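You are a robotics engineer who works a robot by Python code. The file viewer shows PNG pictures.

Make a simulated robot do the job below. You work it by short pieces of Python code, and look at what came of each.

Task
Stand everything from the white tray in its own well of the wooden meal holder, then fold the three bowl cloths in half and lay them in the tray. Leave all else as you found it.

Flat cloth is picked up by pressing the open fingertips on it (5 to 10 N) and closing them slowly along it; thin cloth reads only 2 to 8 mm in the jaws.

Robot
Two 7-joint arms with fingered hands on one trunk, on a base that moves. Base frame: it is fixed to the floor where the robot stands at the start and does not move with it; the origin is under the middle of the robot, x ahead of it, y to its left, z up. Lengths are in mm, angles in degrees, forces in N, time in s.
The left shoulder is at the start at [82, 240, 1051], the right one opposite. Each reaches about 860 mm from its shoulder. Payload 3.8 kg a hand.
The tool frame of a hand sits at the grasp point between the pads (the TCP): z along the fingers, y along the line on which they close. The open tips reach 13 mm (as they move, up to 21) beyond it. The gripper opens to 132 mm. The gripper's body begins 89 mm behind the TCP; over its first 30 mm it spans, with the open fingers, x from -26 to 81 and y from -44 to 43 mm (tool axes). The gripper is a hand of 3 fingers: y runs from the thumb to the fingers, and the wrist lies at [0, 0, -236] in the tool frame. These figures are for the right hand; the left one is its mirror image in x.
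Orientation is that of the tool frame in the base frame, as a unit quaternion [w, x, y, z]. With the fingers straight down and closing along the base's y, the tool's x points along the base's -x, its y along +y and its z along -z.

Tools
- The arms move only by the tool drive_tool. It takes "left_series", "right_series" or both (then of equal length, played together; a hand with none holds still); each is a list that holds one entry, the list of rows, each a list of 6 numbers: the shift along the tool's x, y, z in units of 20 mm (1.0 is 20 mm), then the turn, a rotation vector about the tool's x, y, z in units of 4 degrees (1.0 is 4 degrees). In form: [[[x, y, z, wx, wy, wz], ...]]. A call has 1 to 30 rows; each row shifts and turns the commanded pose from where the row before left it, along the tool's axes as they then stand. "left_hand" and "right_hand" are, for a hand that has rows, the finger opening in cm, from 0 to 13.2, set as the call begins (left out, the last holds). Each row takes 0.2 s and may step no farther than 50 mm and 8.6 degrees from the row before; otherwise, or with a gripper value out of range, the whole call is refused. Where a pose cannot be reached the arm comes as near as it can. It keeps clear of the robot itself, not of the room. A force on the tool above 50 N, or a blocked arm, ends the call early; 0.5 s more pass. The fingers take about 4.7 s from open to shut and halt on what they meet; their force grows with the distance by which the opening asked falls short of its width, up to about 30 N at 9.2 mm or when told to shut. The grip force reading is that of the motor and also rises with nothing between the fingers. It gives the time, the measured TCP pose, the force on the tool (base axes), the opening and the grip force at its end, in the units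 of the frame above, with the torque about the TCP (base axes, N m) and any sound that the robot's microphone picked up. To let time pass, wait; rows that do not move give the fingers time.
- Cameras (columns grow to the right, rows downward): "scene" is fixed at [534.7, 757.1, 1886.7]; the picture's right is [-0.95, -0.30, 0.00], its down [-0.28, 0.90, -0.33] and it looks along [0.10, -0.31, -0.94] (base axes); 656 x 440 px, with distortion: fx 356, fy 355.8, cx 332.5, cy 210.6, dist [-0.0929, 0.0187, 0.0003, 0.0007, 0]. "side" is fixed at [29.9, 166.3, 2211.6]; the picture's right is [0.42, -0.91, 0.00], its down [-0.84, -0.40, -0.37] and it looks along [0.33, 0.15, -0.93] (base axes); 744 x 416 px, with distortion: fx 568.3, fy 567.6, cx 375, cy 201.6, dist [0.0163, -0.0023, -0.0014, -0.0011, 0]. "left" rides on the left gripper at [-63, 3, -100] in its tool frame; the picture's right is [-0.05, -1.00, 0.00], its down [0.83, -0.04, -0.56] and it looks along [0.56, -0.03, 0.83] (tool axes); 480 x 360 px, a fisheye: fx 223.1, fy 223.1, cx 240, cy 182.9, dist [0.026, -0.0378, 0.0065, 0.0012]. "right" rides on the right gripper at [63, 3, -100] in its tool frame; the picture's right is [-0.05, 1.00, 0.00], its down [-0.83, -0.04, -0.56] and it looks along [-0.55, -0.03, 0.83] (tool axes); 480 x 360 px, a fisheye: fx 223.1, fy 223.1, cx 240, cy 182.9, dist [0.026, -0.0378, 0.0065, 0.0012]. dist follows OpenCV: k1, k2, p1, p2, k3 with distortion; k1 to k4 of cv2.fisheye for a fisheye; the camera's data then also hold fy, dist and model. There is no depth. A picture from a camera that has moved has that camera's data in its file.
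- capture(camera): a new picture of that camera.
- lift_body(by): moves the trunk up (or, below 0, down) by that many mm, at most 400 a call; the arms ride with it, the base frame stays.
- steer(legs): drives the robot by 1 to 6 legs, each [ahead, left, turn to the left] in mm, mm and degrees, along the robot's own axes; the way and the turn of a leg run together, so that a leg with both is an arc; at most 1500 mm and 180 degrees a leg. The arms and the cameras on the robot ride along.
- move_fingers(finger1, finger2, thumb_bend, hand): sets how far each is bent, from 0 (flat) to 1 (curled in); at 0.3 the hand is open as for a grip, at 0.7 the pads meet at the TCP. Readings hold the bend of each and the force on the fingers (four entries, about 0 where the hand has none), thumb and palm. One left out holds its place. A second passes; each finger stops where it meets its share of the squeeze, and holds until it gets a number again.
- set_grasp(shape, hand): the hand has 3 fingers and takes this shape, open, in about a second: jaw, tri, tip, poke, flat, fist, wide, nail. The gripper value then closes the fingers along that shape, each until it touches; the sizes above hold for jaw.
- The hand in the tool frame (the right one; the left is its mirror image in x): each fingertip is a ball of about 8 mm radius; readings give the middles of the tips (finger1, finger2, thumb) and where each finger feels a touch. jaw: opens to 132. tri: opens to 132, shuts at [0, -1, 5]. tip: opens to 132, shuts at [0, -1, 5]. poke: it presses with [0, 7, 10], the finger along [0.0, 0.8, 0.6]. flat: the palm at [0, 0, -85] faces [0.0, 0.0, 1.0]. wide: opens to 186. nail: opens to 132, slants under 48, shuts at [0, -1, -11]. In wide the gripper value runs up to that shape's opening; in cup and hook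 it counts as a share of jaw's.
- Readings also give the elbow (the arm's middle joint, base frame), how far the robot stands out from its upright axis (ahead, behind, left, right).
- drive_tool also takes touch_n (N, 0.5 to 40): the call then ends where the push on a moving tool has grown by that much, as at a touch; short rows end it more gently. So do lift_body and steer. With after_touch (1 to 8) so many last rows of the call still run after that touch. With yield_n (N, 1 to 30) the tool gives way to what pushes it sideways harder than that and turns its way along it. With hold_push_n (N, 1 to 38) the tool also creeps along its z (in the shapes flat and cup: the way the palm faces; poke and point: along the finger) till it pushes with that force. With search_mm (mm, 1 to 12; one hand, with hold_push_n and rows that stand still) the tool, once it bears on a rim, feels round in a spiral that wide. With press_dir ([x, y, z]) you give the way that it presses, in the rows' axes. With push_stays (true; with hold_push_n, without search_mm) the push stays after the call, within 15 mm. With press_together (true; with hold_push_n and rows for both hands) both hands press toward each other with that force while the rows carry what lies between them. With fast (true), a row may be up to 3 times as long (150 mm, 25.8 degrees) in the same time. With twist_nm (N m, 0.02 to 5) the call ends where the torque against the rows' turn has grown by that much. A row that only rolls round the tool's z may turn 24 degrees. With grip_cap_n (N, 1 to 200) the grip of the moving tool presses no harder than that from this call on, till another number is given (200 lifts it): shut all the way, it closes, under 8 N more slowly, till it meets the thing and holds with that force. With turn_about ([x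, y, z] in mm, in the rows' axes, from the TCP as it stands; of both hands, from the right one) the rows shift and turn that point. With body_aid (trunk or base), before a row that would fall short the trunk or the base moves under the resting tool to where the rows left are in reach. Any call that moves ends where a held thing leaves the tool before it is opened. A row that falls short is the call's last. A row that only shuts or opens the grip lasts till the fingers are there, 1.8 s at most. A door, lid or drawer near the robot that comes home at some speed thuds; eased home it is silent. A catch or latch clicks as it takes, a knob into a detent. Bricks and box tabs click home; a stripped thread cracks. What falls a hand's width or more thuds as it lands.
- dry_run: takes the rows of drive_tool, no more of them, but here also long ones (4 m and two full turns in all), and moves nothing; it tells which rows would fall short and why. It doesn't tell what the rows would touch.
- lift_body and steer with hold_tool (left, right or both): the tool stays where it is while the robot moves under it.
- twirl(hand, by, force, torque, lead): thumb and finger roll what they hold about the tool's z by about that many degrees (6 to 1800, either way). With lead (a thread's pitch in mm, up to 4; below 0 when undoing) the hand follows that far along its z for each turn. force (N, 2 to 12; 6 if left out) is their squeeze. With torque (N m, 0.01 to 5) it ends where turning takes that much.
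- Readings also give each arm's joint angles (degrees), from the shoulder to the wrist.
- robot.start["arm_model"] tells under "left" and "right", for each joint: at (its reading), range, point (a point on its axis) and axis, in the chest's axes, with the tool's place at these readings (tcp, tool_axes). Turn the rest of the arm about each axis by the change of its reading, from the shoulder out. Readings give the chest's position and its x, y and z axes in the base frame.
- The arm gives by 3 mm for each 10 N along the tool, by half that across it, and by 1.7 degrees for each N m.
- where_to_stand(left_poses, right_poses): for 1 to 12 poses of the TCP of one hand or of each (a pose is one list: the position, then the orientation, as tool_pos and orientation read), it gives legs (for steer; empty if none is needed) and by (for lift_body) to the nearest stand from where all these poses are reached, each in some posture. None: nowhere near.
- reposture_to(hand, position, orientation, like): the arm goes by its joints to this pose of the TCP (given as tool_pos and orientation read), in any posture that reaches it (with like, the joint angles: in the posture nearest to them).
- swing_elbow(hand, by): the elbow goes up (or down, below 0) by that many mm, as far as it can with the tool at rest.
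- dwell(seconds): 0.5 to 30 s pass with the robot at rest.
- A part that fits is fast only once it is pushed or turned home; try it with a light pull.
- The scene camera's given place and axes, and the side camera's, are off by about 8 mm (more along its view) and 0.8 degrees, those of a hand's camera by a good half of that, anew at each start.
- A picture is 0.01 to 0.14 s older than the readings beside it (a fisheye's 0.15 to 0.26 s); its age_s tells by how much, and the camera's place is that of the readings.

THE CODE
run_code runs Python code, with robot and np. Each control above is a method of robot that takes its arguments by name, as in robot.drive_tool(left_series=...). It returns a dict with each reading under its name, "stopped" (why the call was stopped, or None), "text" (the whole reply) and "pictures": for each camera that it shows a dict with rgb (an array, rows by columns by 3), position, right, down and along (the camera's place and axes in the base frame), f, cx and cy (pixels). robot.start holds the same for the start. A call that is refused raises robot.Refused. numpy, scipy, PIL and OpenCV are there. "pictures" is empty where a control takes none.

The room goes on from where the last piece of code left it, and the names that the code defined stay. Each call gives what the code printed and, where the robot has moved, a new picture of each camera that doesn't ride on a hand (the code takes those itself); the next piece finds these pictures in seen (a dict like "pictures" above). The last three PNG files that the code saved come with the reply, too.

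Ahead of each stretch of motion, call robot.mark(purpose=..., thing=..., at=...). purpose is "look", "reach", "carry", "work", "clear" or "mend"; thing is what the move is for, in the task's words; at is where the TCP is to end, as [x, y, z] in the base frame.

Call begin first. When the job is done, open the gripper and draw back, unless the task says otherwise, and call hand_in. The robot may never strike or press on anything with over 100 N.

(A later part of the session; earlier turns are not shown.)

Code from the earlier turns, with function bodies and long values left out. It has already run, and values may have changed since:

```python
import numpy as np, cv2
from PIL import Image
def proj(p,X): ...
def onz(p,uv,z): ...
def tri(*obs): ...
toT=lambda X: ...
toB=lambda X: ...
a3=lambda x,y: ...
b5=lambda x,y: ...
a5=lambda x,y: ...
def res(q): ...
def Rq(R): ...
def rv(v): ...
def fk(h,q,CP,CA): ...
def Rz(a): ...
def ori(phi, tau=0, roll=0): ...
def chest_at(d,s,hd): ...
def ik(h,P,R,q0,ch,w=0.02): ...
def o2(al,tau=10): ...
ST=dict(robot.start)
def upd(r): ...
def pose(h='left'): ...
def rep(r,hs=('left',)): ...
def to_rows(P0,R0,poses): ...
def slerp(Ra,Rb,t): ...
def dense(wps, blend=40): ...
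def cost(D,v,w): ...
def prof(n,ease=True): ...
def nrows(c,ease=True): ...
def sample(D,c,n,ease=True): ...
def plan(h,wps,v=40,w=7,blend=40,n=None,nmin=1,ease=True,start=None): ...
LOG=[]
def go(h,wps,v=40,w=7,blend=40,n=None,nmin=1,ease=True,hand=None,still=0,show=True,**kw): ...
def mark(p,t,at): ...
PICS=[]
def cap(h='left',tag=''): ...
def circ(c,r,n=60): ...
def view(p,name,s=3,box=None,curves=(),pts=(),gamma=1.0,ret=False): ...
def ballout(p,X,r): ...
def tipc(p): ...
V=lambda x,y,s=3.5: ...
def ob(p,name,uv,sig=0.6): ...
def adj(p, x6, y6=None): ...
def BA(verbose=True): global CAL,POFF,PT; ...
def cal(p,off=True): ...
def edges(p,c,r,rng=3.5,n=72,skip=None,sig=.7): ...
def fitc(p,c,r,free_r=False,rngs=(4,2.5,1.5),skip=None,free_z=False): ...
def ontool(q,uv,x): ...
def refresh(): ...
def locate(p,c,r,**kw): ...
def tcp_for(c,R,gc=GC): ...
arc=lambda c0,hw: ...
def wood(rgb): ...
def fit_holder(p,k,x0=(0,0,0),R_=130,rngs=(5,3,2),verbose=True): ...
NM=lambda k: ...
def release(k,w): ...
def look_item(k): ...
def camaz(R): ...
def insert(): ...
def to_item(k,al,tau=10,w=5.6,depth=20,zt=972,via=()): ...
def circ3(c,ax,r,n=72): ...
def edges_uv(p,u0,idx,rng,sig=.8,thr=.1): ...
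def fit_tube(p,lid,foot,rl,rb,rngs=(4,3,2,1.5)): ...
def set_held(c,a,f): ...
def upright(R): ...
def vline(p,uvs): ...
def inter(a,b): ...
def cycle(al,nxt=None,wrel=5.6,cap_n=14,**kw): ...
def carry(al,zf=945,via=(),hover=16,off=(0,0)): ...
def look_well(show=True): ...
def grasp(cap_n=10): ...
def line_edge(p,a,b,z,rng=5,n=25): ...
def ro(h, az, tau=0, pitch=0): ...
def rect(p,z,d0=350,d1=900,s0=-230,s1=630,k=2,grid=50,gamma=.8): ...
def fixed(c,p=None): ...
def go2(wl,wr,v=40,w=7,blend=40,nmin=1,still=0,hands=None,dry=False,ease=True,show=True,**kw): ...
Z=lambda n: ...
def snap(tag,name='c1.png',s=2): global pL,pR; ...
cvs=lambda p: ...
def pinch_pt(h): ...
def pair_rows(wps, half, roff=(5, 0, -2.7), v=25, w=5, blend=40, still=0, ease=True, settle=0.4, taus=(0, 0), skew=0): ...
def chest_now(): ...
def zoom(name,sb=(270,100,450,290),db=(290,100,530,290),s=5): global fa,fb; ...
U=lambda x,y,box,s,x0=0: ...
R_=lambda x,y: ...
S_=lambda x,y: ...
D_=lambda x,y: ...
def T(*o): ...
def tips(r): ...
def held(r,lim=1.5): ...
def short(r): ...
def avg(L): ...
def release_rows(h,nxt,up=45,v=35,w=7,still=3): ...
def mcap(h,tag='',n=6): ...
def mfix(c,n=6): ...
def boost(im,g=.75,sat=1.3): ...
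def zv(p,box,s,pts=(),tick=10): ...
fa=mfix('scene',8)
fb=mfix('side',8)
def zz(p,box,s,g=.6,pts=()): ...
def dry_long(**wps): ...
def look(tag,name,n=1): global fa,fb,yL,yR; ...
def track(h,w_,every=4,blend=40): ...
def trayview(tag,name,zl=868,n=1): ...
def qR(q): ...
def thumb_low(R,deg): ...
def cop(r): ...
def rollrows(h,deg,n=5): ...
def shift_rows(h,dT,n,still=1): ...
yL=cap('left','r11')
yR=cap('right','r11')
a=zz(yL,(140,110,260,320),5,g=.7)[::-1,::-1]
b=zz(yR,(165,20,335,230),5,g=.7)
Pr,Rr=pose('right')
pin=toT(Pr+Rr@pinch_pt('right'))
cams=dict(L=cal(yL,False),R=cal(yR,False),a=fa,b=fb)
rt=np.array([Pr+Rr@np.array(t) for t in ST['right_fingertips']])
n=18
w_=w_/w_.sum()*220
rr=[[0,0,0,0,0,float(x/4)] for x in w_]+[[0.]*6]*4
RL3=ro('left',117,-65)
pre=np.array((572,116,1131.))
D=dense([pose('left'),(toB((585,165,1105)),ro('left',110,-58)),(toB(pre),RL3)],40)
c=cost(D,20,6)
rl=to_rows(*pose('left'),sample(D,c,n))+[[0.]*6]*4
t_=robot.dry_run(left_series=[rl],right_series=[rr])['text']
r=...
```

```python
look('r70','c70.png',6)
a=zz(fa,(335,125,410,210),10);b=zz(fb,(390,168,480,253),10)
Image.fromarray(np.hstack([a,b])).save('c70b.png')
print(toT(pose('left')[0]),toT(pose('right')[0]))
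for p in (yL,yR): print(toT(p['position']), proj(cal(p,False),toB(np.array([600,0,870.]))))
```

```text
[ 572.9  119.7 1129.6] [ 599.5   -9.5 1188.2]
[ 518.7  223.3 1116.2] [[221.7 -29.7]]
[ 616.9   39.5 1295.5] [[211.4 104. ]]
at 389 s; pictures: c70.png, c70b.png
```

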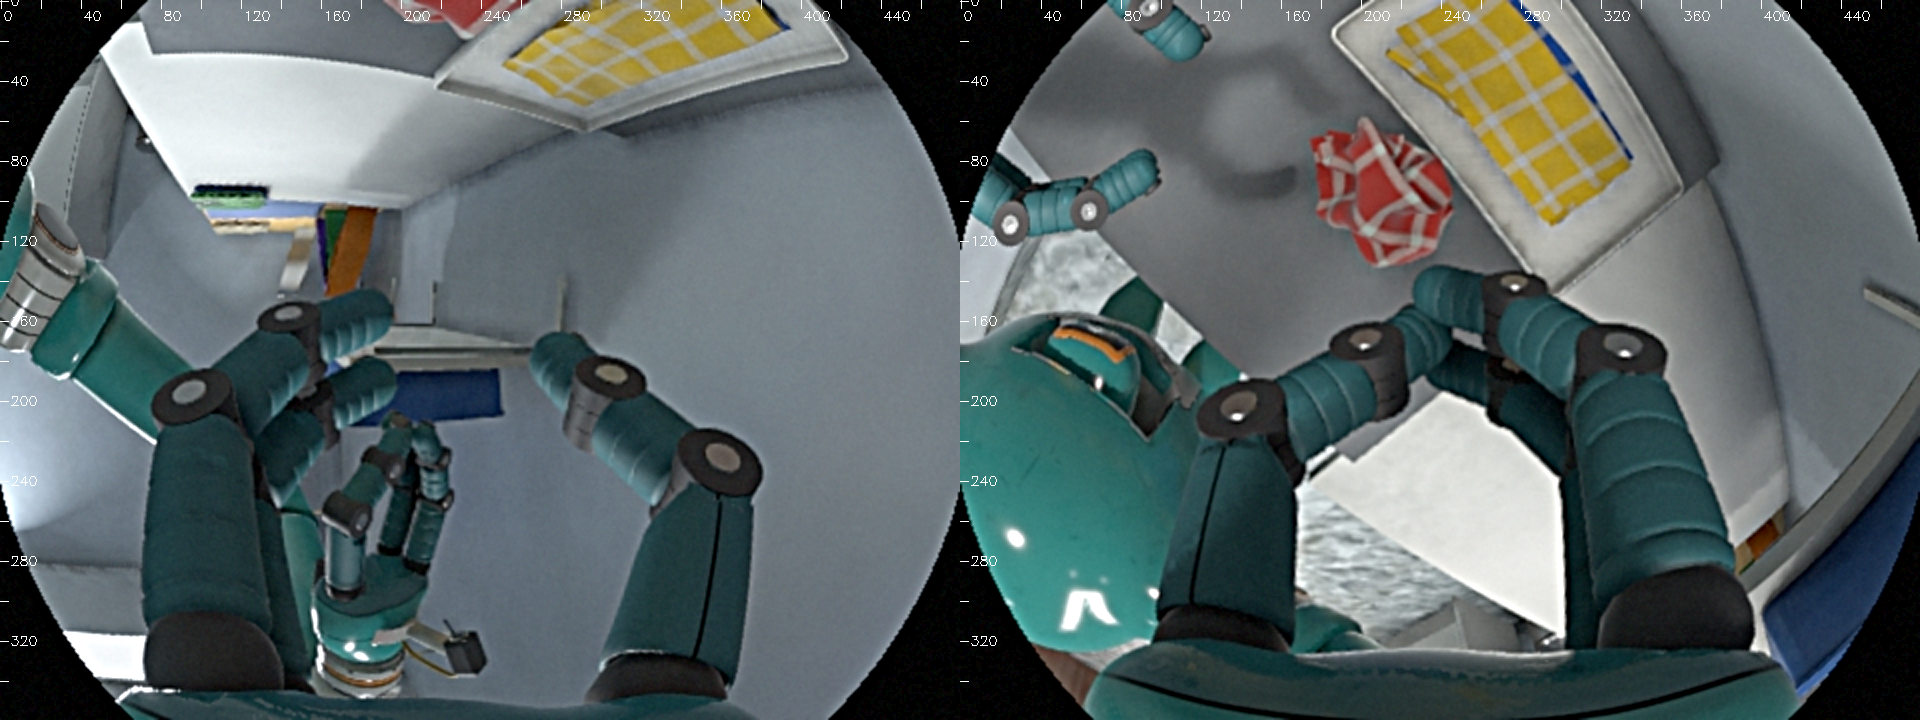

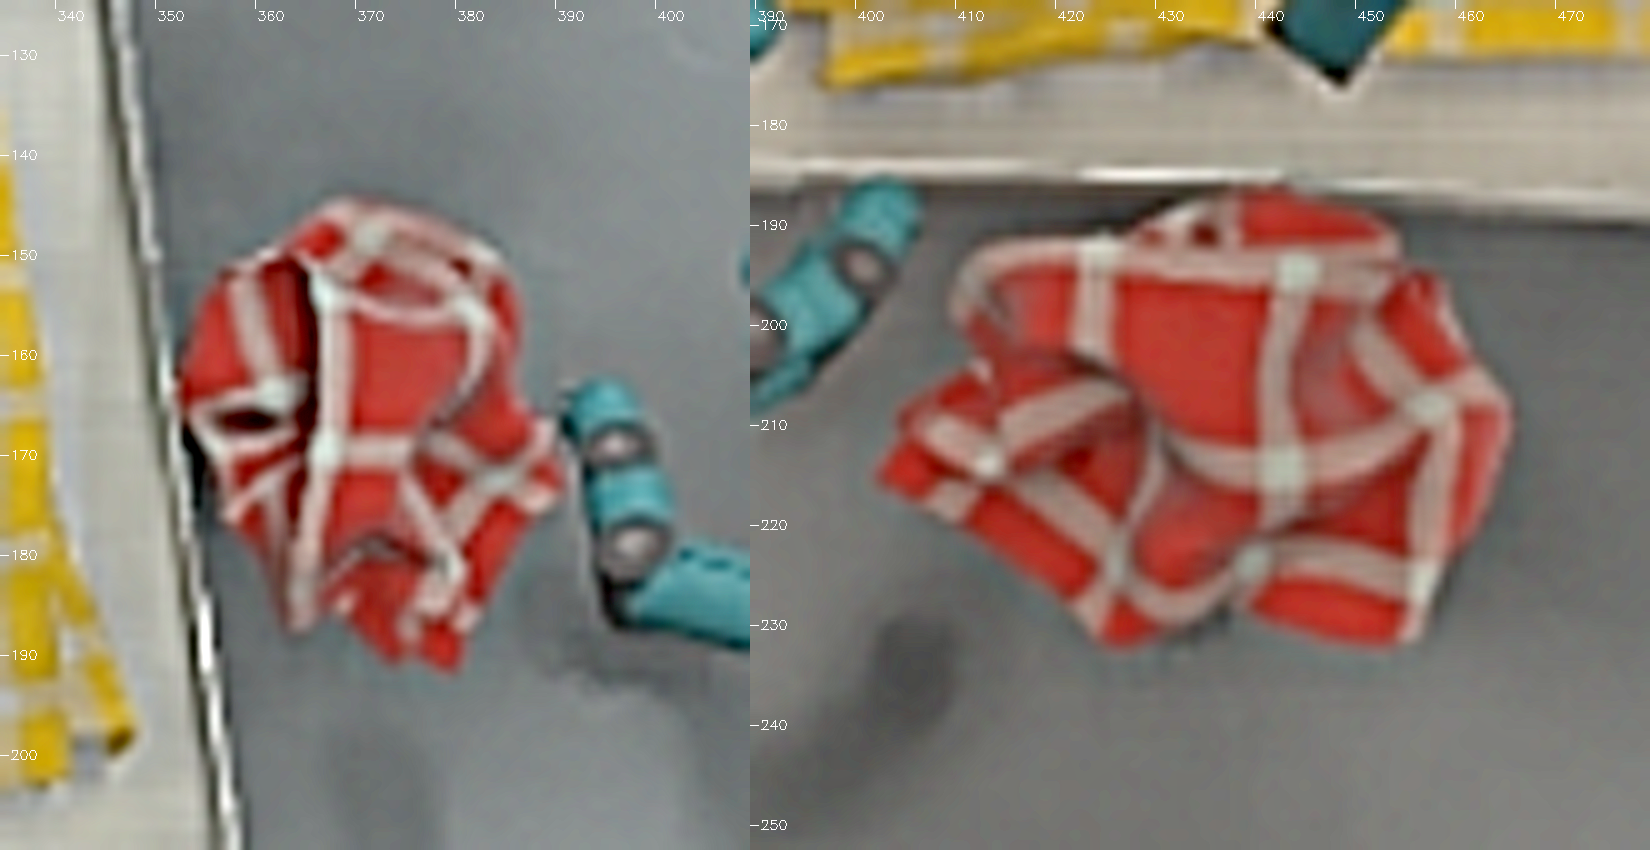

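```python
a=zz(yR,(165,48,255,140),12)
Image.fromarray(a).save('c71.png')
pR=cal(yR,False)
for nm,o in {'tipA':((fa,(379.5,191.5)),(fb,(402,215)),(pR,(175,68))),'crossA':((fa,(378.5,182.5)),(fb,(413,213.5))),}.items():
    X,e=tri(*o);print(nm,toT(X),e)
    X,e=tri(*o[:2]);print(nm,toT(X),e)
a=rect(pR,870,500,700,-110,120,k=4);c=rect(fa,865,500,700,-110,120,k=4);d=rect(fb,865,500,700,-110,120,k=4)
Image.fromarray(np.hstack([a,d])).save('c71b.png')
```

```text
tipA [593.9  92.3 863. ] 5.906551032046502
tipA [593.5  87.8 855.1] 1.0274869062785617
crossA [594.3  60.7 865.7] 0.3878718636218565
crossA [594.3  60.7 865.7] 0.3878718636218565
at 389 s; pictures: c71.png, c71b.png
```

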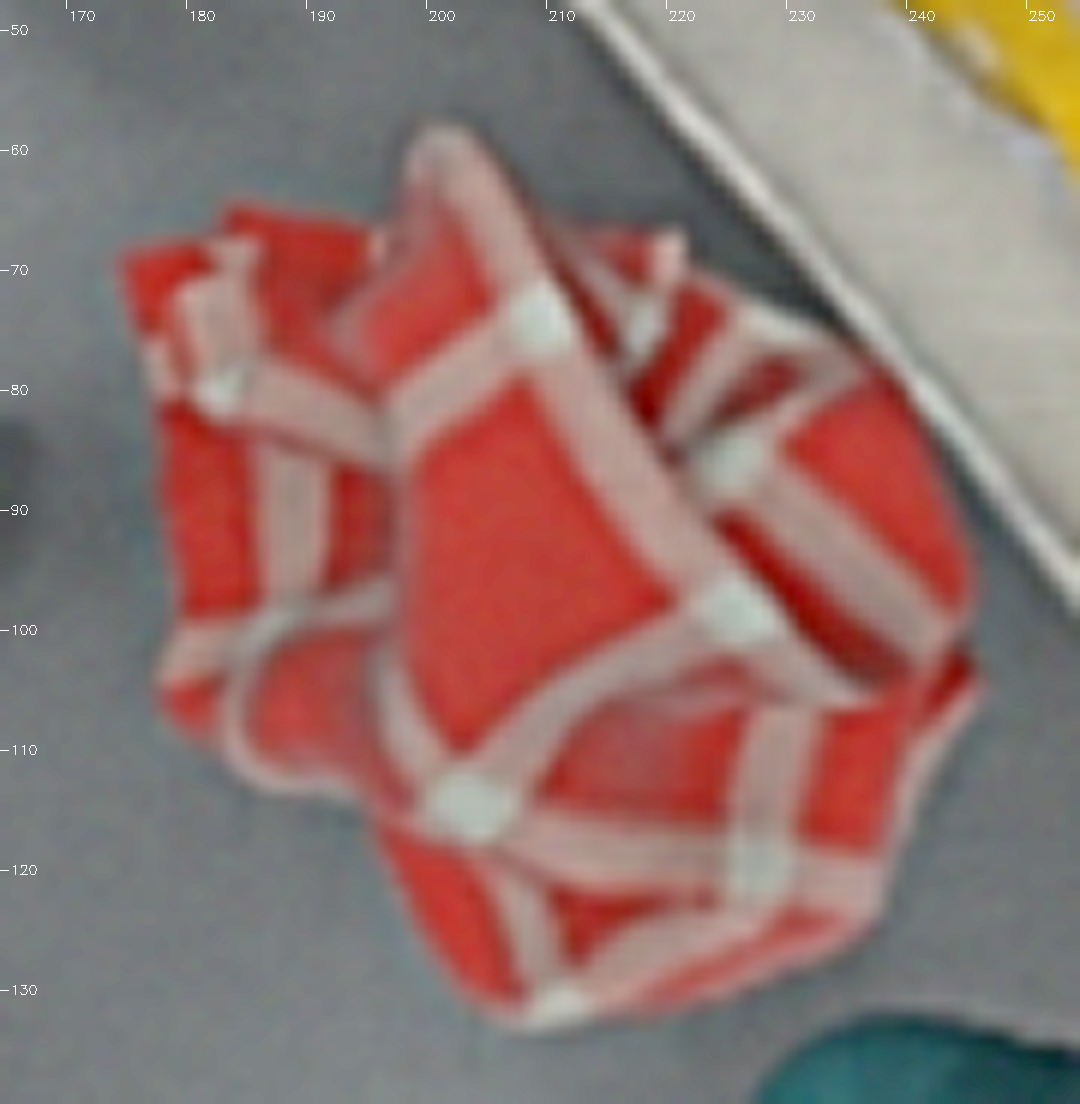

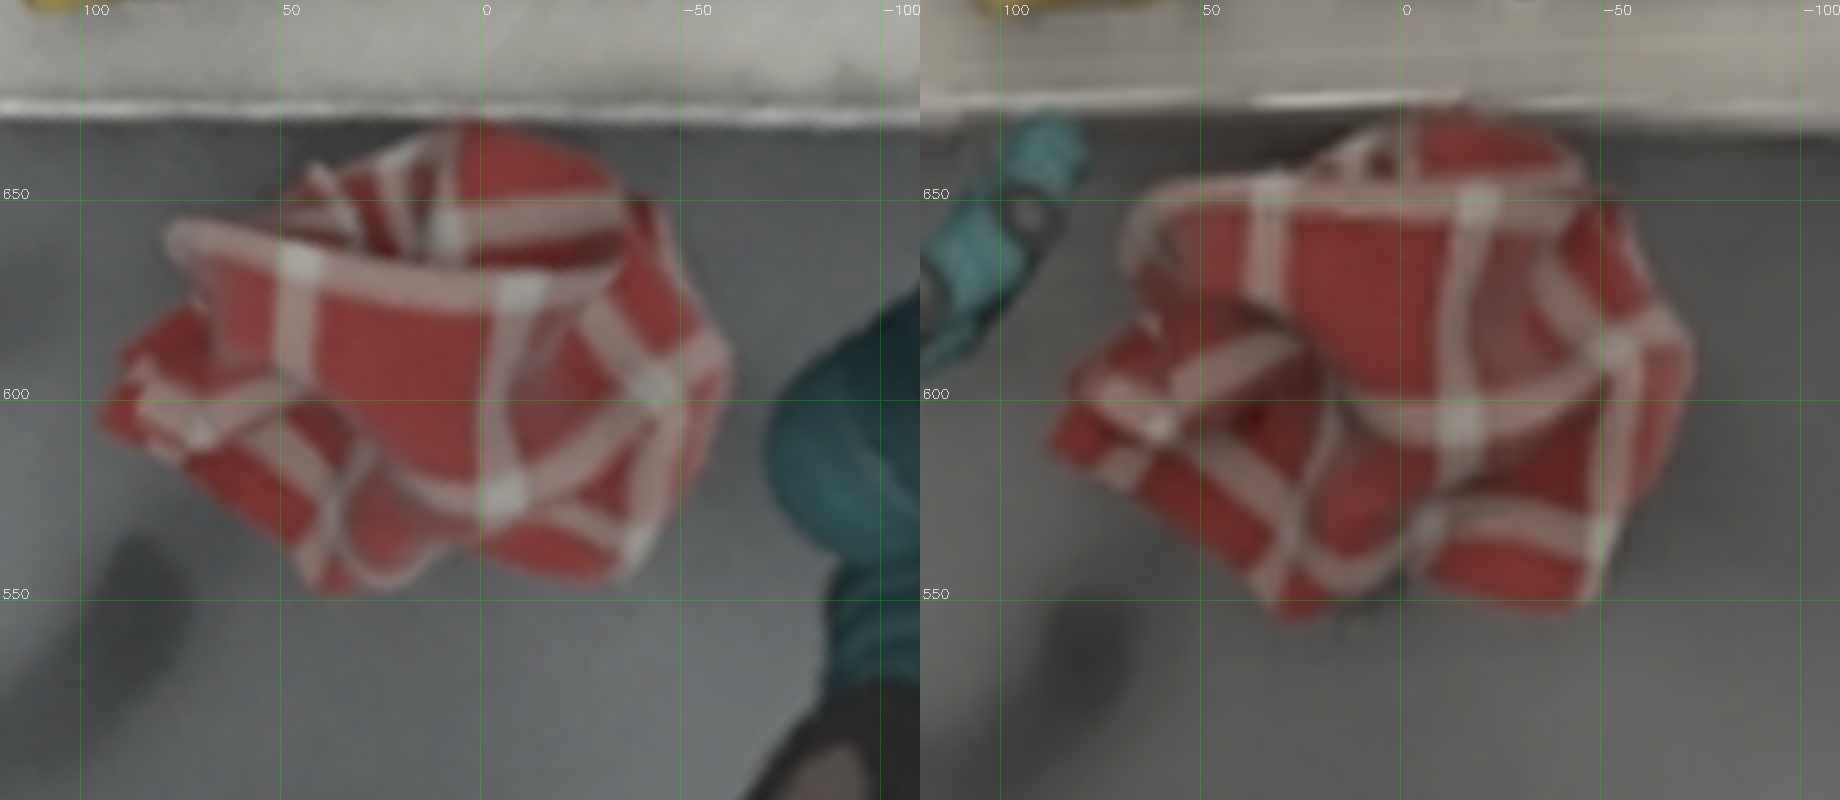

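```python
for nm,o in {'uppertip':((fa,(364,187)),(fb,(410,198)),(pR,(201,59))),'cross1':((fa,(367,169.5)),(fb,(424.5,193)),(pR,(209.5,74.5))),'crossA':((fa,(378.5,182.5)),(fb,(413,213.5)),(pR,(183,80))),'tipB':((fa,(374,190.5)),(fb,(404.5,208.5)),(pR,(183.5,65))),'cross2':((fa,(384.5,172.5)),(fb,(426,224)),(pR,(188,99.5)))}.items():
    X,e=tri(*o);print(nm,toT(X),round(e,1))
RLa=ro('left',52,0,0)
wl=[((585,100,1050),ro('left',85,-30,0)),((594,72,945),RLa)]
track('left',wl)
wr=[((595,-80,1185),ro('right',110,0,12)),((590,-150,1165),ro('right',170,0,10)),((585,-170,1150),ro('right',215,-10,5))]
track('right',wr)
go2(wl,wr,v=30,w=8,dry=True)
```

```text
uppertip [640.5  72.5 864.6] 5.4
cross1 [631.5  39.4 920.4] 4.9
crossA [593.1  64.9 873.2] 4.9
tipB [610.4  86.3 863.4] 4.8
cross2 [570.2  30.6 864.8] 6.2
left [ 572.9  119.7 1129.6] elbow [ 320.3  565.1 1224.8] wrist [ 478.7  311.4 1230.8] 0.0 [147.7  83.7 -90.7 129.5 -56.2  23.6  87.7]
left [ 582.8  103.1 1062.8] elbow [ 412.8  492.8 1230.5] wrist [ 575.1  242.6 1253.4] 0.0 [142.9  62.9 -85.6 106.4 -44.   59.1  57.2]
left [592.1  77.9 967.2] elbow [ 474.2  372.5 1234.3] wrist [ 600.3  103.1 1202. ] 0.0 [145.4  38.9 -92.3  94.4 -56.6  76.   37.9]
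left [594.  72. 945.] elbow [ 481.2  344.5 1231.8] wrist [ 594.    72.1 1181.3] 0.0 [145.9  33.8 -94.2  93.3 -60.5  77.5  34.5]
right [ 599.5   -9.5 1188.2] elbow [ 500.6 -276.3 1293.8] wrist [ 549.7   -9.2 1419.2] 0.0 [ 162.7   69.7  -82.8   98.9  123.4 -109.   116.1]
right [ 595.9  -66.2 1184.7] elbow [ 487.  -322.6 1273.4] wrist [ 546.9  -66.4 1415.9] 0.0 [ 161.9   79.   -81.1  103.8  123.5 -112.    67.1]
right [ 592.5 -115.  1175. ] elbow [ 460.8 -361.7 1259.2] wrist [ 547.3 -116.3 1406.8] 0.2 [ 167.    87.4  -88.4  107.3  124.3 -112.    20.5]
right [ 585.5 -168.  1151.5] elbow [ 428.2 -413.3 1212.6] wrist [ 532.2 -188.8 1380.8] 0.0 [ 165.8  101.   -86.8  114.4  122.5 -110.7  -55.5]
right [ 585. -170. 1150.] elbow [ 425.9 -416.1 1209.2] wrist [ 531.3 -193.5 1378.9] 0.0 [ 165.6  101.9  -86.5  114.7  122.6 -110.3  -60.4]
22 every row is in reach
left fingertips at the last pose, as now bent (base frame): [[495.0, 318.0, 940.0], [489.0, 295.0, 939.0], [545.0, 292.0, 941.0]]
right fingertips at the last pose, as now bent (base frame): [[597.0, 66.0, 1143.0], [608.0, 86.0, 1150.0], [608.0, 72.0, 1148.0]]
at 389 s; pictures: scene, side
```

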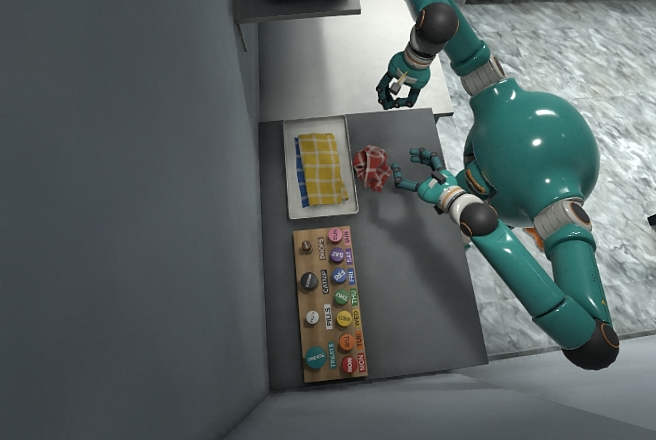

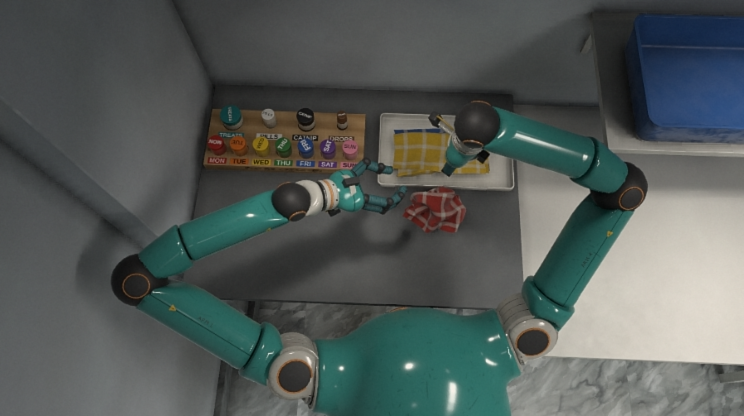

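```python
mark('mend','red bowl cloth',(594,72,945))
r=go2(wl,wr,v=30,w=8,left_hand=3.0,right_hand=3.5,grip_cap_n=200,still=1)
tips(r)
look('r72','c72.png',4)
```

```text
t 393.6 stopped: None chest [159.4, 141.1, 1061.1] {}
  left T [593.9  72.6 944.9] z-axis [  -0.2    0.1 -100. ] camaz 51.9 F [-0.1 -0.2 -0.4] w 30.7 gf 0.1 [0.0, 0.0, 0.1, 0.1, 0.1, 0.0] 
    elbow [ 481.9  344.5 1230.1] q [145.7, 33.8, -93.8, 93.2, -60.7, 77.9, 34.6]
  right T [ 585.3 -169.2 1150.4] z-axis [ 22.7  10.  -96.9] camaz -144.4 F [ 0.2  0.3 -0.2] w 33.6 gf 0.1 [0.0, 0.1, 0.0, 0.1, 0.1, 0.0] 
    elbow [ 435.5 -414.  1202.1] q [151.6, 101.3, -70.6, 114.4, 122.5, -112.4, -59.0]
   left 30.7 0.1 [[-12.5, 23.9, 5.1], [12.0, 23.1, 4.9], [0.0, -23.9, 3.5]] [0.61, 0.61, 0.61]
   right 33.6 0.1 [[12.2, 26.0, 5.9], [-12.0, 25.3, 6.1], [0.1, -25.4, 4.1]] [0.59, 0.6, 0.6]
at 394 s; pictures: scene, side, c72.png
```

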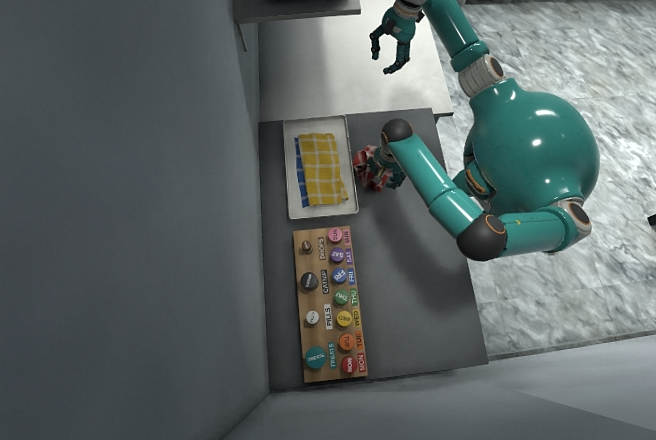

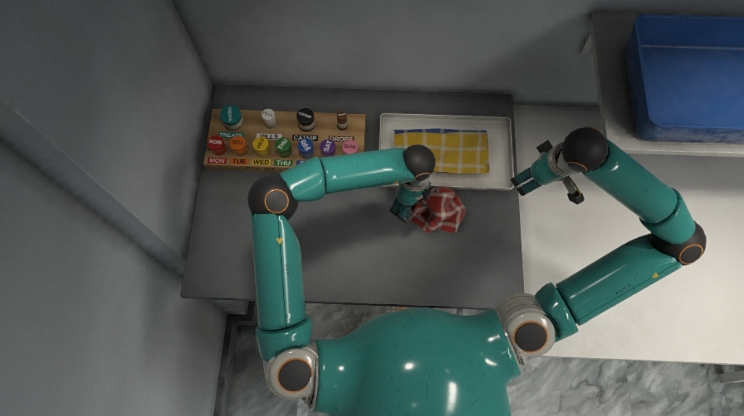

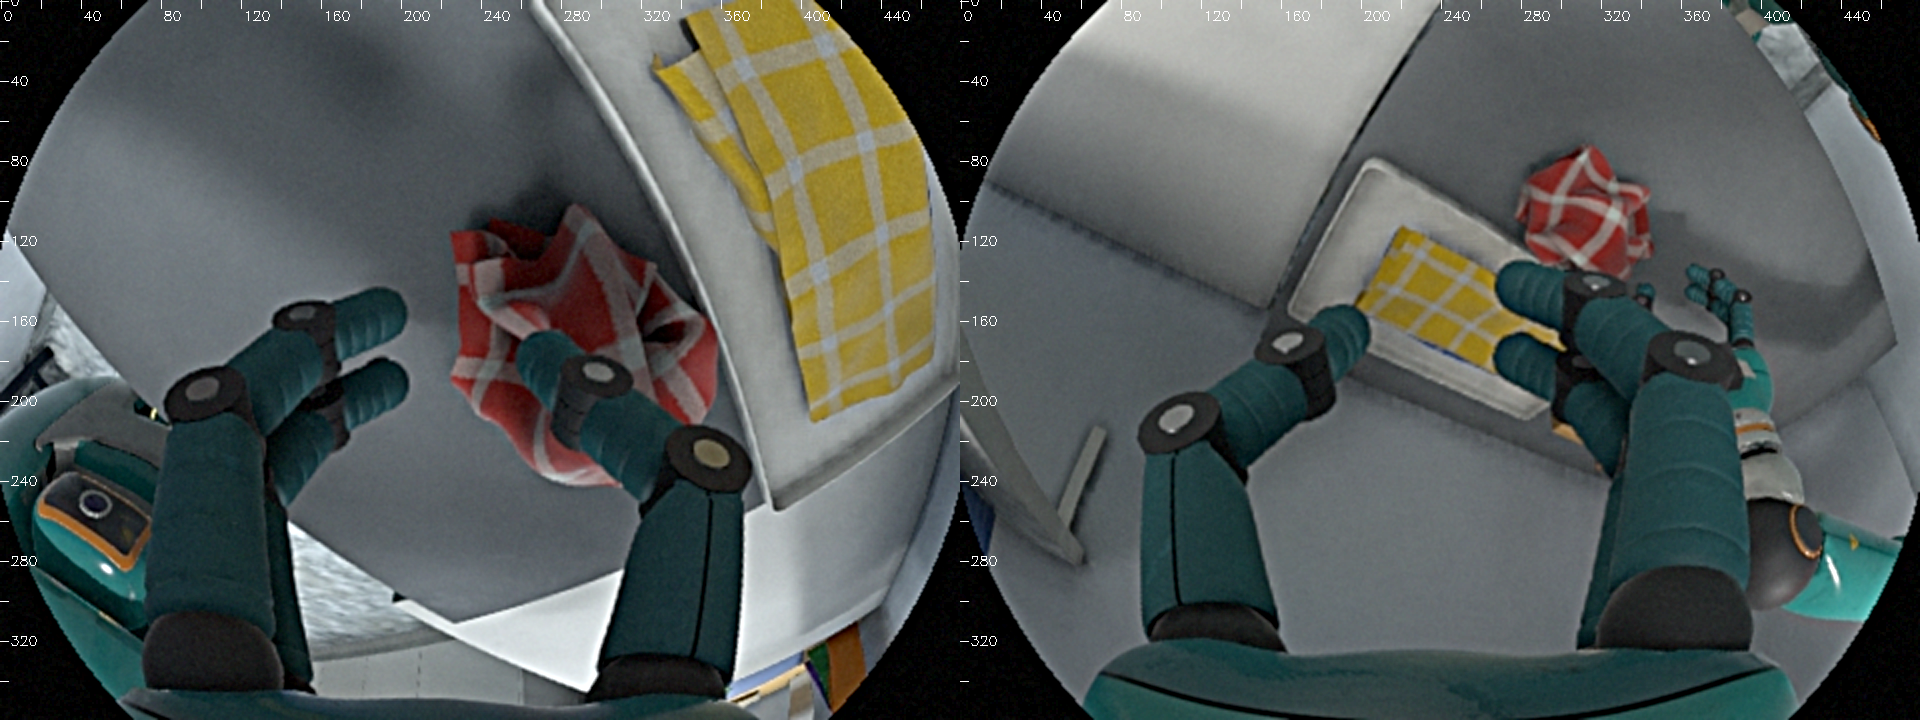

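```python
pL=cal(yL,False)
P,R=pose('left');t=np.array(ST['left_fingertips'])
land=np.array([P+R@np.array([x,y,0]) for x,y,_ in t]);land[:,2]=866
print(toT(land))
a=zz(yL,(195,90,315,200),9,g=.5,pts=proj(pL,land))
Image.fromarray(a).save('c73.png')
for nm,uv,uvR,uvs in [('tipA',(225.5,116),(175,68),(402,215)),('crossA',(243,149),(183,80),(413,213.5)),('tipB',(245.5,110),(183.5,65),(404.5,208.5))]:
    X,e=tri((pL,uv),(pR,uvR),(fb if False else PICS[-1] if False else pR,uvR));print(nm,toT(X),e, toT(onz(pL,np.array([uv]),865))[0])
```

```text
[[582.8  97.2 866. ]
 [568.3  77.4 866. ]
 [612.7  57.9 866. ]]
tipA [598.5  93.1 895.9] 2.5480915741135415 [594.1  85.6 865. ]
crossA [594.7  67.3 899.7] 2.7561109020835817 [588.6  52.7 865. ]
tipB [612.2  87.5 893. ] 1.7190725531720403 [610.3  80.4 865. ]
at 394 s; pictures: c73.png
```

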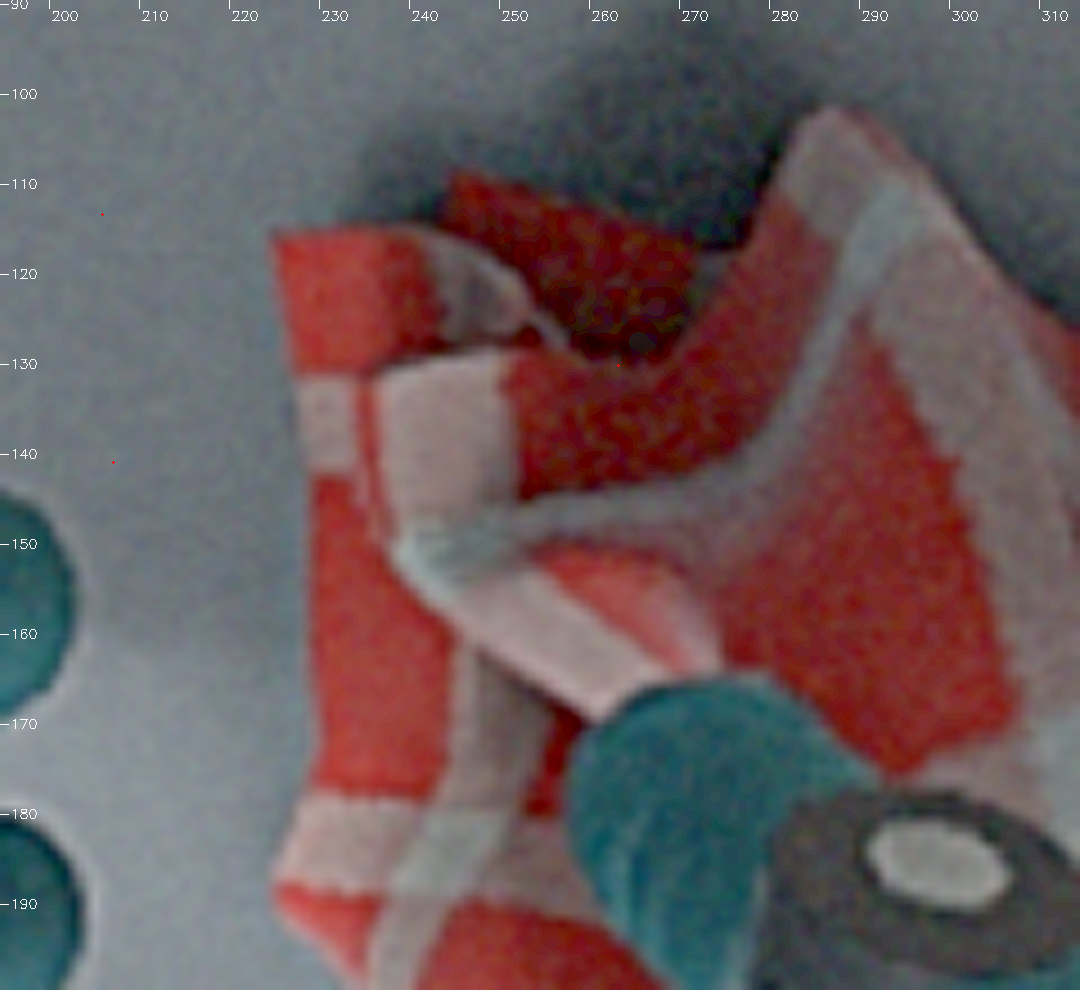

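```python
c=toT(onz(pL,np.array([(239,138)]),866))[0];print(c)
Rg=RLa@rv(np.array([np.radians(4),0,0]))
t=np.array(ST['left_fingertips']);print('tip dz',[(Rg@x)[2].round(1) for x in t])
if (Rg@t[2])[2]<(Rg@t[0])[2]: Rg=RLa@rv(np.array([-np.radians(4),0,0]));print('tip dz',[(Rg@x)[2].round(1) for x in t])
mark('mend','red bowl cloth',(c[0],c[1],878))
r=go('left',[((c[0],c[1],897),Rg)],v=18,w=4)
r=go('left',[((c[0],c[1],868),Rg)],v=4,ease=False,touch_n=3)
base_t=LOG[-1]
r=upd(robot.drive_tool(left_series=Z(4),hold_push_n=5));rep(r)
print([ (k,v) for k,v in r.items() if 'touch' in k and 'left' in k])
yL=mcap('left','r74',2);Image.fromarray(zv(yL,(120,90,360,270),4)).save('c74.png')
```

```text
[592.   63.6 866. ]
tip dz [np.float64(-6.8), np.float64(-6.5), np.float64(-1.8)]
t 394.7 stopped: None chest [159.5, 141.1, 1061.1] {}
  left T [592.3  62.9 897.2] z-axis [  5.9  -4.7 -99.7] camaz 52.0 F [ 0.  -0.2 -0.1] w 30.7 gf 0.1 [0.0, 0.0, 0.1, 0.0, 0.0, 0.1] 
    elbow [ 490.3  348.8 1212.9] q [142.6, 33.5, -96.3, 99.4, -68.2, 68.8, 40.5]
t 396.6 stopped: stopped in row 7 (left hand): the force on the tool changed by as much as was asked; the commanded pose now lies on the row's line, as far along as the tool got chest [159.4, 141.0, 1061.0] {}
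  left T [591.1  62.9 879.9] z-axis [  5.9  -4.7 -99.7] camaz 52.0 F [ 0.1 -0.   0.3] w 31.0 gf 0.1 [0.2, 0.0, 0.0, 0.0, 0.0, 0.0] 
    elbow [ 493.9  347.2 1204. ] q [141.2, 32.8, -97.2, 100.1, -70.1, 67.2, 41.6]
t 397.8 stopped: None chest [159.0, 141.0, 1061.1] {}
  left T [591.3  63.  879.7] z-axis [  5.7  -4.5 -99.7] camaz 52.0 F [-0.8  0.6  6.6] w 30.4 gf 0.1 [3.4, 3.4, 0.0, 0.0, 0.1, 0.0] 
    elbow [ 493.7  347.  1203. ] q [141.1, 32.7, -97.2, 99.9, -70.0, 67.4, 41.4]
[('left_touch', [[-12.3, 22.0, 13.9], [10.7, 22.0, 14.8], None])]
at 398 s; pictures: scene, side, c74.png
```

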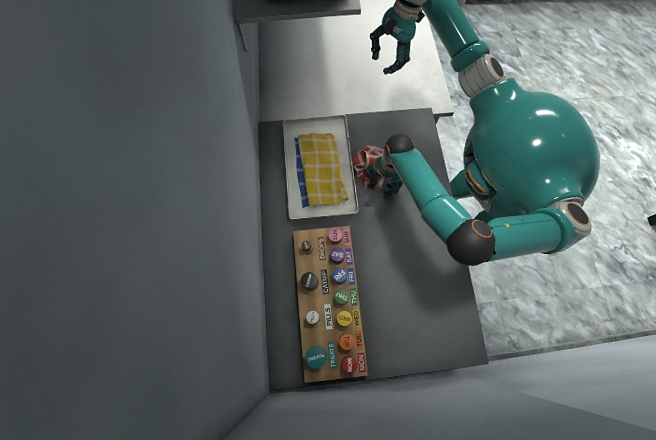

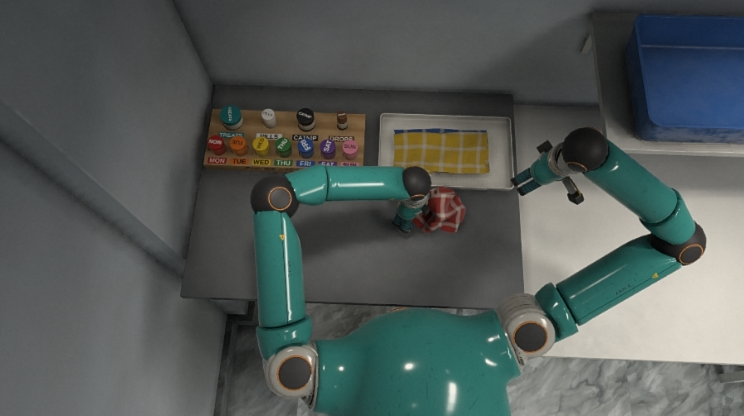

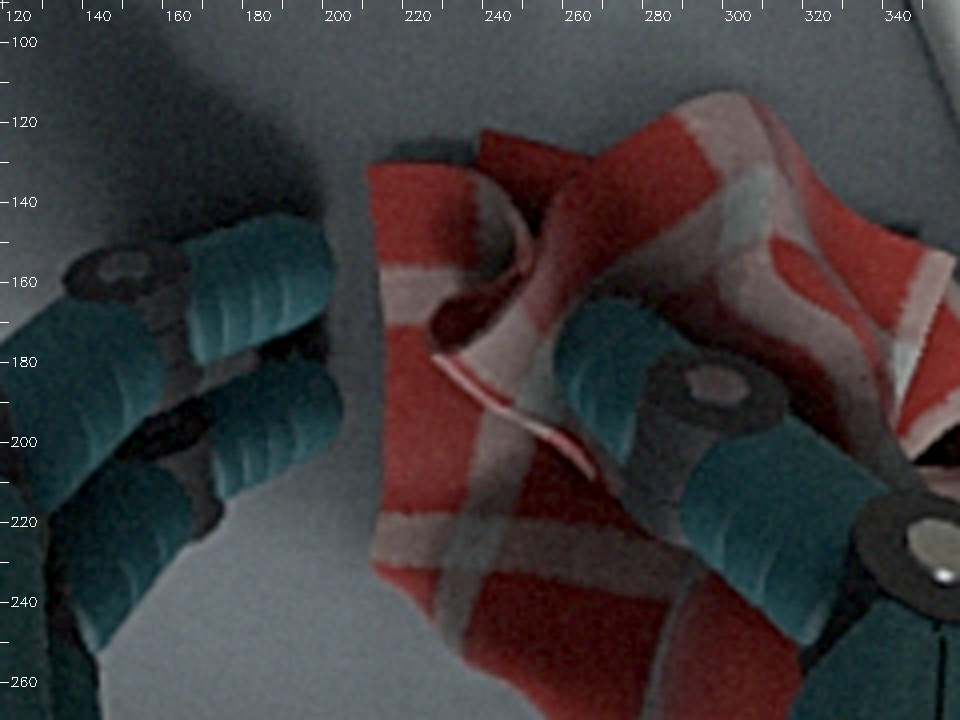

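```python
mark('mend','red bowl cloth',toT(pose('left')[0]))
r=upd(robot.drive_tool(left_series=Z(9),left_hand=0,hold_push_n=4,grip_cap_n=11));rep(r);tips(r)
print([ (k,v) for k,v in r.items() if 'touch' in k and 'left' in k])
yL=mcap('left','r75',1);Image.fromarray(zv(yL,(120,90,360,270),4)).save('c75.png')
```

```text
t 401.6 stopped: None chest [159.1, 141.0, 1061.1] {}
  left T [591.5  63.5 880.6] z-axis [  5.7  -4.3 -99.7] camaz 52.0 F [-1.8  0.7  3.8] w 0.0 gf 11.1 [0.1, 0.0, 0.1, 0.0, 0.0, 0.0] 
    elbow [ 493.7  347.  1203. ] q [141.1, 32.8, -97.1, 99.7, -69.9, 67.6, 41.2]
   left 0.0 11.1 [[-11.7, 7.2, 5.6], [12.3, 5.7, 5.8], [0.5, -10.6, 4.6]] [0.7, 0.7, 0.69]
   right 33.6 0.0 [[12.2, 26.0, 5.9], [-12.0, 25.3, 6.1], [0.1, -25.4, 4.1]] [0.59, 0.6, 0.6]
[]
at 402 s; pictures: scene, side, c75.png
```

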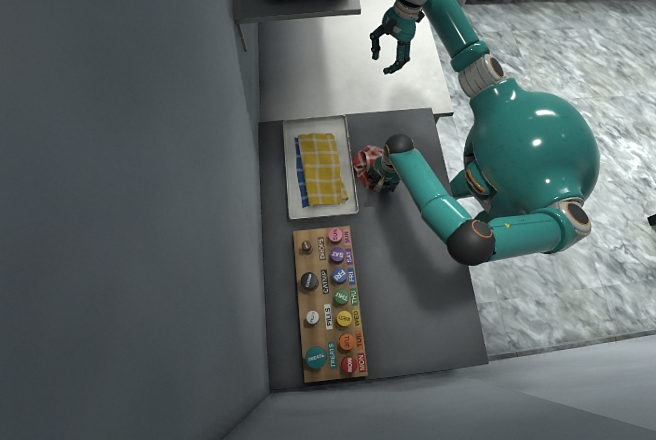

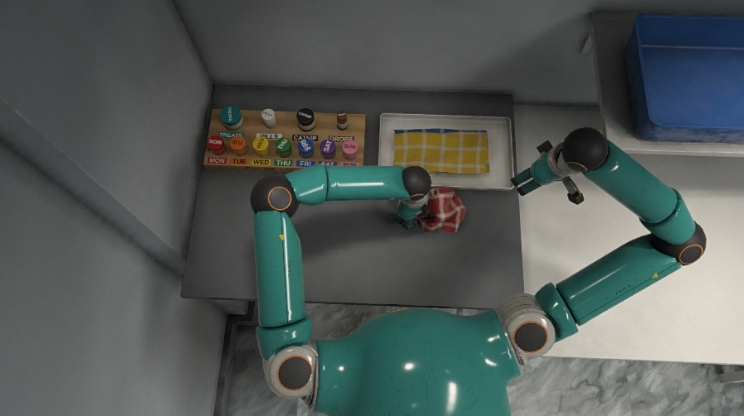

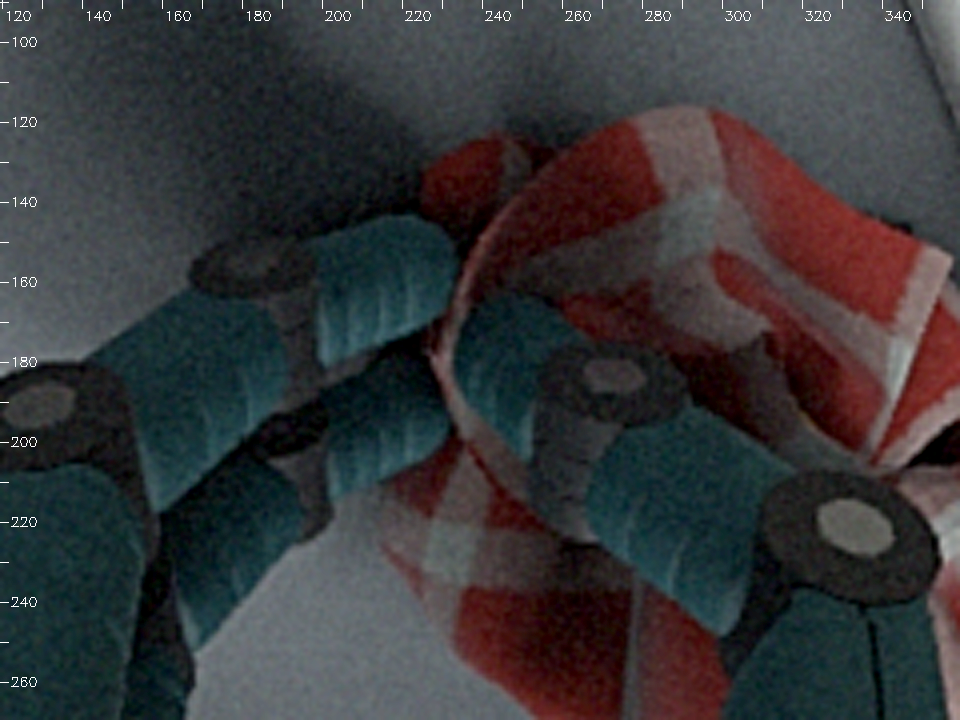

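```python
wl=[((594,58,960),pose('left')[1]),((600,45,1100),ro('left',75,0,7)),((600,40,1215),ro('left',90,0,12))]
wr=[((575,-175,1090),ro('right',-125,-38,3)),((565,-150,1030),ro('right',-112,-62,0))]
track('right',wr,every=3);track('left',wl,every=5)
go2(wl,wr,v=26,w=6,dry=True)
```

```text
right [ 585.  -169.2 1150.6] elbow [ 433.4 -413.7 1203.6] wrist [ 531.  -192.3 1379.5] 0.0 [ 154.3  101.4  -73.7  114.4  122.5 -112.   -59.2]
right [ 581.5 -171.2 1129.3] elbow [ 394.4 -443.1 1172.6] wrist [ 508.1 -228.  1346.6] 0.0 [ 153.1  111.7  -74.   122.1  122.3 -101.1  -69.2]
right [ 568.9 -159.8 1053.5] elbow [ 256.1 -472.2 1062.2] wrist [ 481.7 -327.6 1195.2] 0.1 [ 151.3  144.   -94.5  136.7  130.   -65.5 -114.3]
right [ 565. -150. 1030.] elbow [ 227.2 -462.5 1132.4] wrist [ 500.7 -342.1 1145.1] 9.0 [ 122.5  144.   -90.1  135.6  154.6  -49.3 -148.9]
right [ 565. -150. 1030.] elbow [ 227.2 -462.5 1132.6] wrist [ 500.8 -342.1 1145.1] 9.0 [ 122.4  144.   -90.   135.6  154.7  -49.3 -148.9]
left [591.5  63.5 880.6] elbow [ 493.5  347.1 1203.8] wrist [ 578.1   73.8 1116.3] 0.0 [141.2  32.7 -97.1  99.8 -69.9  67.6  41.3]
left [594.6  56.7 973.3] elbow [ 473.1  343.5 1244.4] wrist [ 579.    66.  1208.9] 0.0 [148.3  34.3 -91.7  93.8 -61.4  77.   39.5]
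left [ 599.2   46.4 1086.8] elbow [ 439.4  315.4 1294.6] wrist [ 571.3   48.3 1321.4] 0.0 [159.3  32.1 -90.   80.2 -53.7  88.4  50.6]
left [ 600.   40. 1215.] elbow [ 409.9  273.5 1323.2] wrist [ 550.8   40.1 1446.2] 0.0 [167.   26.5 -83.3  57.6 -55.7 104.6  59.9]
left [ 600.   40. 1215.] elbow [ 409.9  273.5 1323.2] wrist [ 550.8   40.1 1446.2] 0.0 [167.   26.5 -83.3  57.6 -55.7 104.6  59.9]
15 every row is in reach
left fingertips at the last pose, as now bent (base frame): [[528.0, 281.0, 1205.0], [538.0, 259.0, 1205.0], [547.0, 276.0, 1211.0]]
right fingertips at the last pose, as now bent (base frame): [[554.0, 83.0, 1016.0], [554.0, 93.0, 1038.0], [605.0, 88.0, 1028.0]]
at 402 s; pictures: scene, side
```

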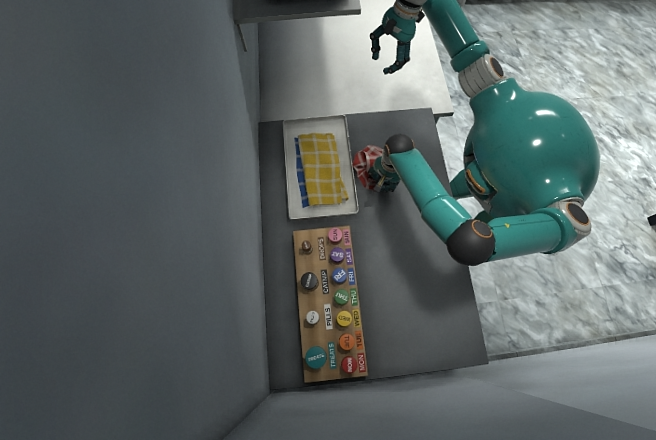

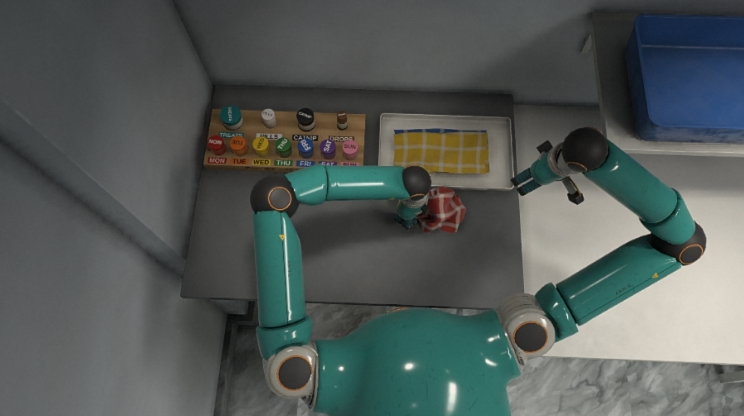

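```python
wl=[((594,62,960),pose('left')[1]),((600,62,1100),ro('left',75,0,7)),((600,62,1215),ro('left',90,0,12))]
for az,P_ in((-100,(590,-110,1035)),(-95,(595,-105,1035))):
    wr=[((585,-150,1095),ro('right',-120,-35,3)),(P_,ro('right',az,-60,0))]
    track('right',wr,every=3)
```

```text
right [ 585.  -169.2 1150.6] elbow [ 433.4 -413.7 1203.6] wrist [ 531.  -192.3 1379.5] 0.0 [ 154.3  101.4  -73.7  114.4  122.5 -112.   -59.2]
right [ 585.  -163.1 1132.8] elbow [ 407.2 -435.1 1181.7] wrist [ 517.6 -216.1 1353. ] 0.0 [ 152.7  108.6  -73.9  120.2  122.6 -102.3  -68.9]
right [ 587.8 -127.9 1061.8] elbow [ 316.  -472.9 1100.2] wrist [ 528.9 -297.3 1215.7] 0.0 [ 152.7  131.4  -97.3  131.2  132.   -65.8 -116.4]
right [ 590. -110. 1035.] elbow [ 313.2 -473.7 1083. ] wrist [ 554.6 -311.5 1153.3] 0.0 [ 155.3  133.4 -113.1  129.7  141.   -57.7 -138.3]
right [ 590. -110. 1035.] elbow [ 313.2 -473.7 1083. ] wrist [ 554.6 -311.5 1153.3] 0.0 [ 155.3  133.4 -113.1  129.7  141.   -57.7 -138.3]
right [ 585.  -169.2 1150.6] elbow [ 433.4 -413.7 1203.6] wrist [ 531.  -192.3 1379.5] 0.0 [ 154.3  101.4  -73.7  114.4  122.5 -112.   -59.2]
right [ 585.  -163.1 1132.8] elbow [ 407.2 -435.1 1181.7] wrist [ 517.6 -216.1 1353. ] 0.0 [ 152.7  108.6  -73.9  120.2  122.6 -102.3  -68.9]
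right [ 590.3 -126.2 1063.3] elbow [ 324.  -471.7 1106.9] wrist [ 538.8 -296.3 1219.1] 0.0 [ 152.2  129.6  -97.4  129.3  133.6  -66.7 -118.8]
right [ 595. -105. 1035.] elbow [ 332.  -471.3 1098.9] wrist [ 577.3 -308.8 1153.3] 0.0 [ 154.3  128.9 -114.5  125.8  145.9  -59.2 -145.4]
right [ 595. -105. 1035.] elbow [ 332.  -471.3 1098.9] wrist [ 577.3 -308.8 1153.3] 0.0 [ 154.3  128.9 -114.5  125.8  145.9  -59.2 -145.4]
at 402 s; pictures: none, as the robot has not moved
```

```python
wr=[((585,-150,1095),ro('right',-120,-35,3)),((590,-110,1035),ro('right',-100,-60,0))]
mark('mend','red bowl cloth',(600,62,1215))
r=go2(wl,wr,v=26,w=6,still=2);tips(r)
look('r76','c76.png',1)
```

```text
t 405.1 stopped: None chest [159.5, 141.1, 1060.9] {}
  left T [ 600.7   61.1 1212.3] z-axis [ 20.7   0.1 -97.8] camaz 90.0 F [ 0.4 -0.1 -0.6] w 0.0 gf 10.9 [0.0, 0.1, 0.0, 0.1, 0.1, 0.1] 
    elbow [ 406.3  295.3 1328. ] q [167.5, 30.5, -85.9, 62.2, -53.7, 102.9, 59.5]
  right T [ 590.  -110.2 1035.1] z-axis [ 15.4  85.3 -49.9] camaz -99.9 F [ 0.6  0.3 -0.1] w 33.6 gf 0.0 [0.1, 0.1, 0.1, 0.1, 0.0, 0.0] 
    elbow [ 307.9 -473.8 1098.1] q [147.3, 132.5, -107.2, 130.1, 144.5, -55.6, -141.6]
   left 0.0 10.9 [[-12.2, 2.8, 3.6], [12.6, 5.2, 4.8], [0.5, -9.1, 3.3]] [0.72, 0.71, 0.69]
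   right 33.6 0.0 [[12.2, 26.0, 5.9], [-12.0, 25.3, 6.1], [0.1, -25.4, 4.1]] [0.59, 0.6, 0.6]
at 408 s; pictures: scene, side, c76.png
```

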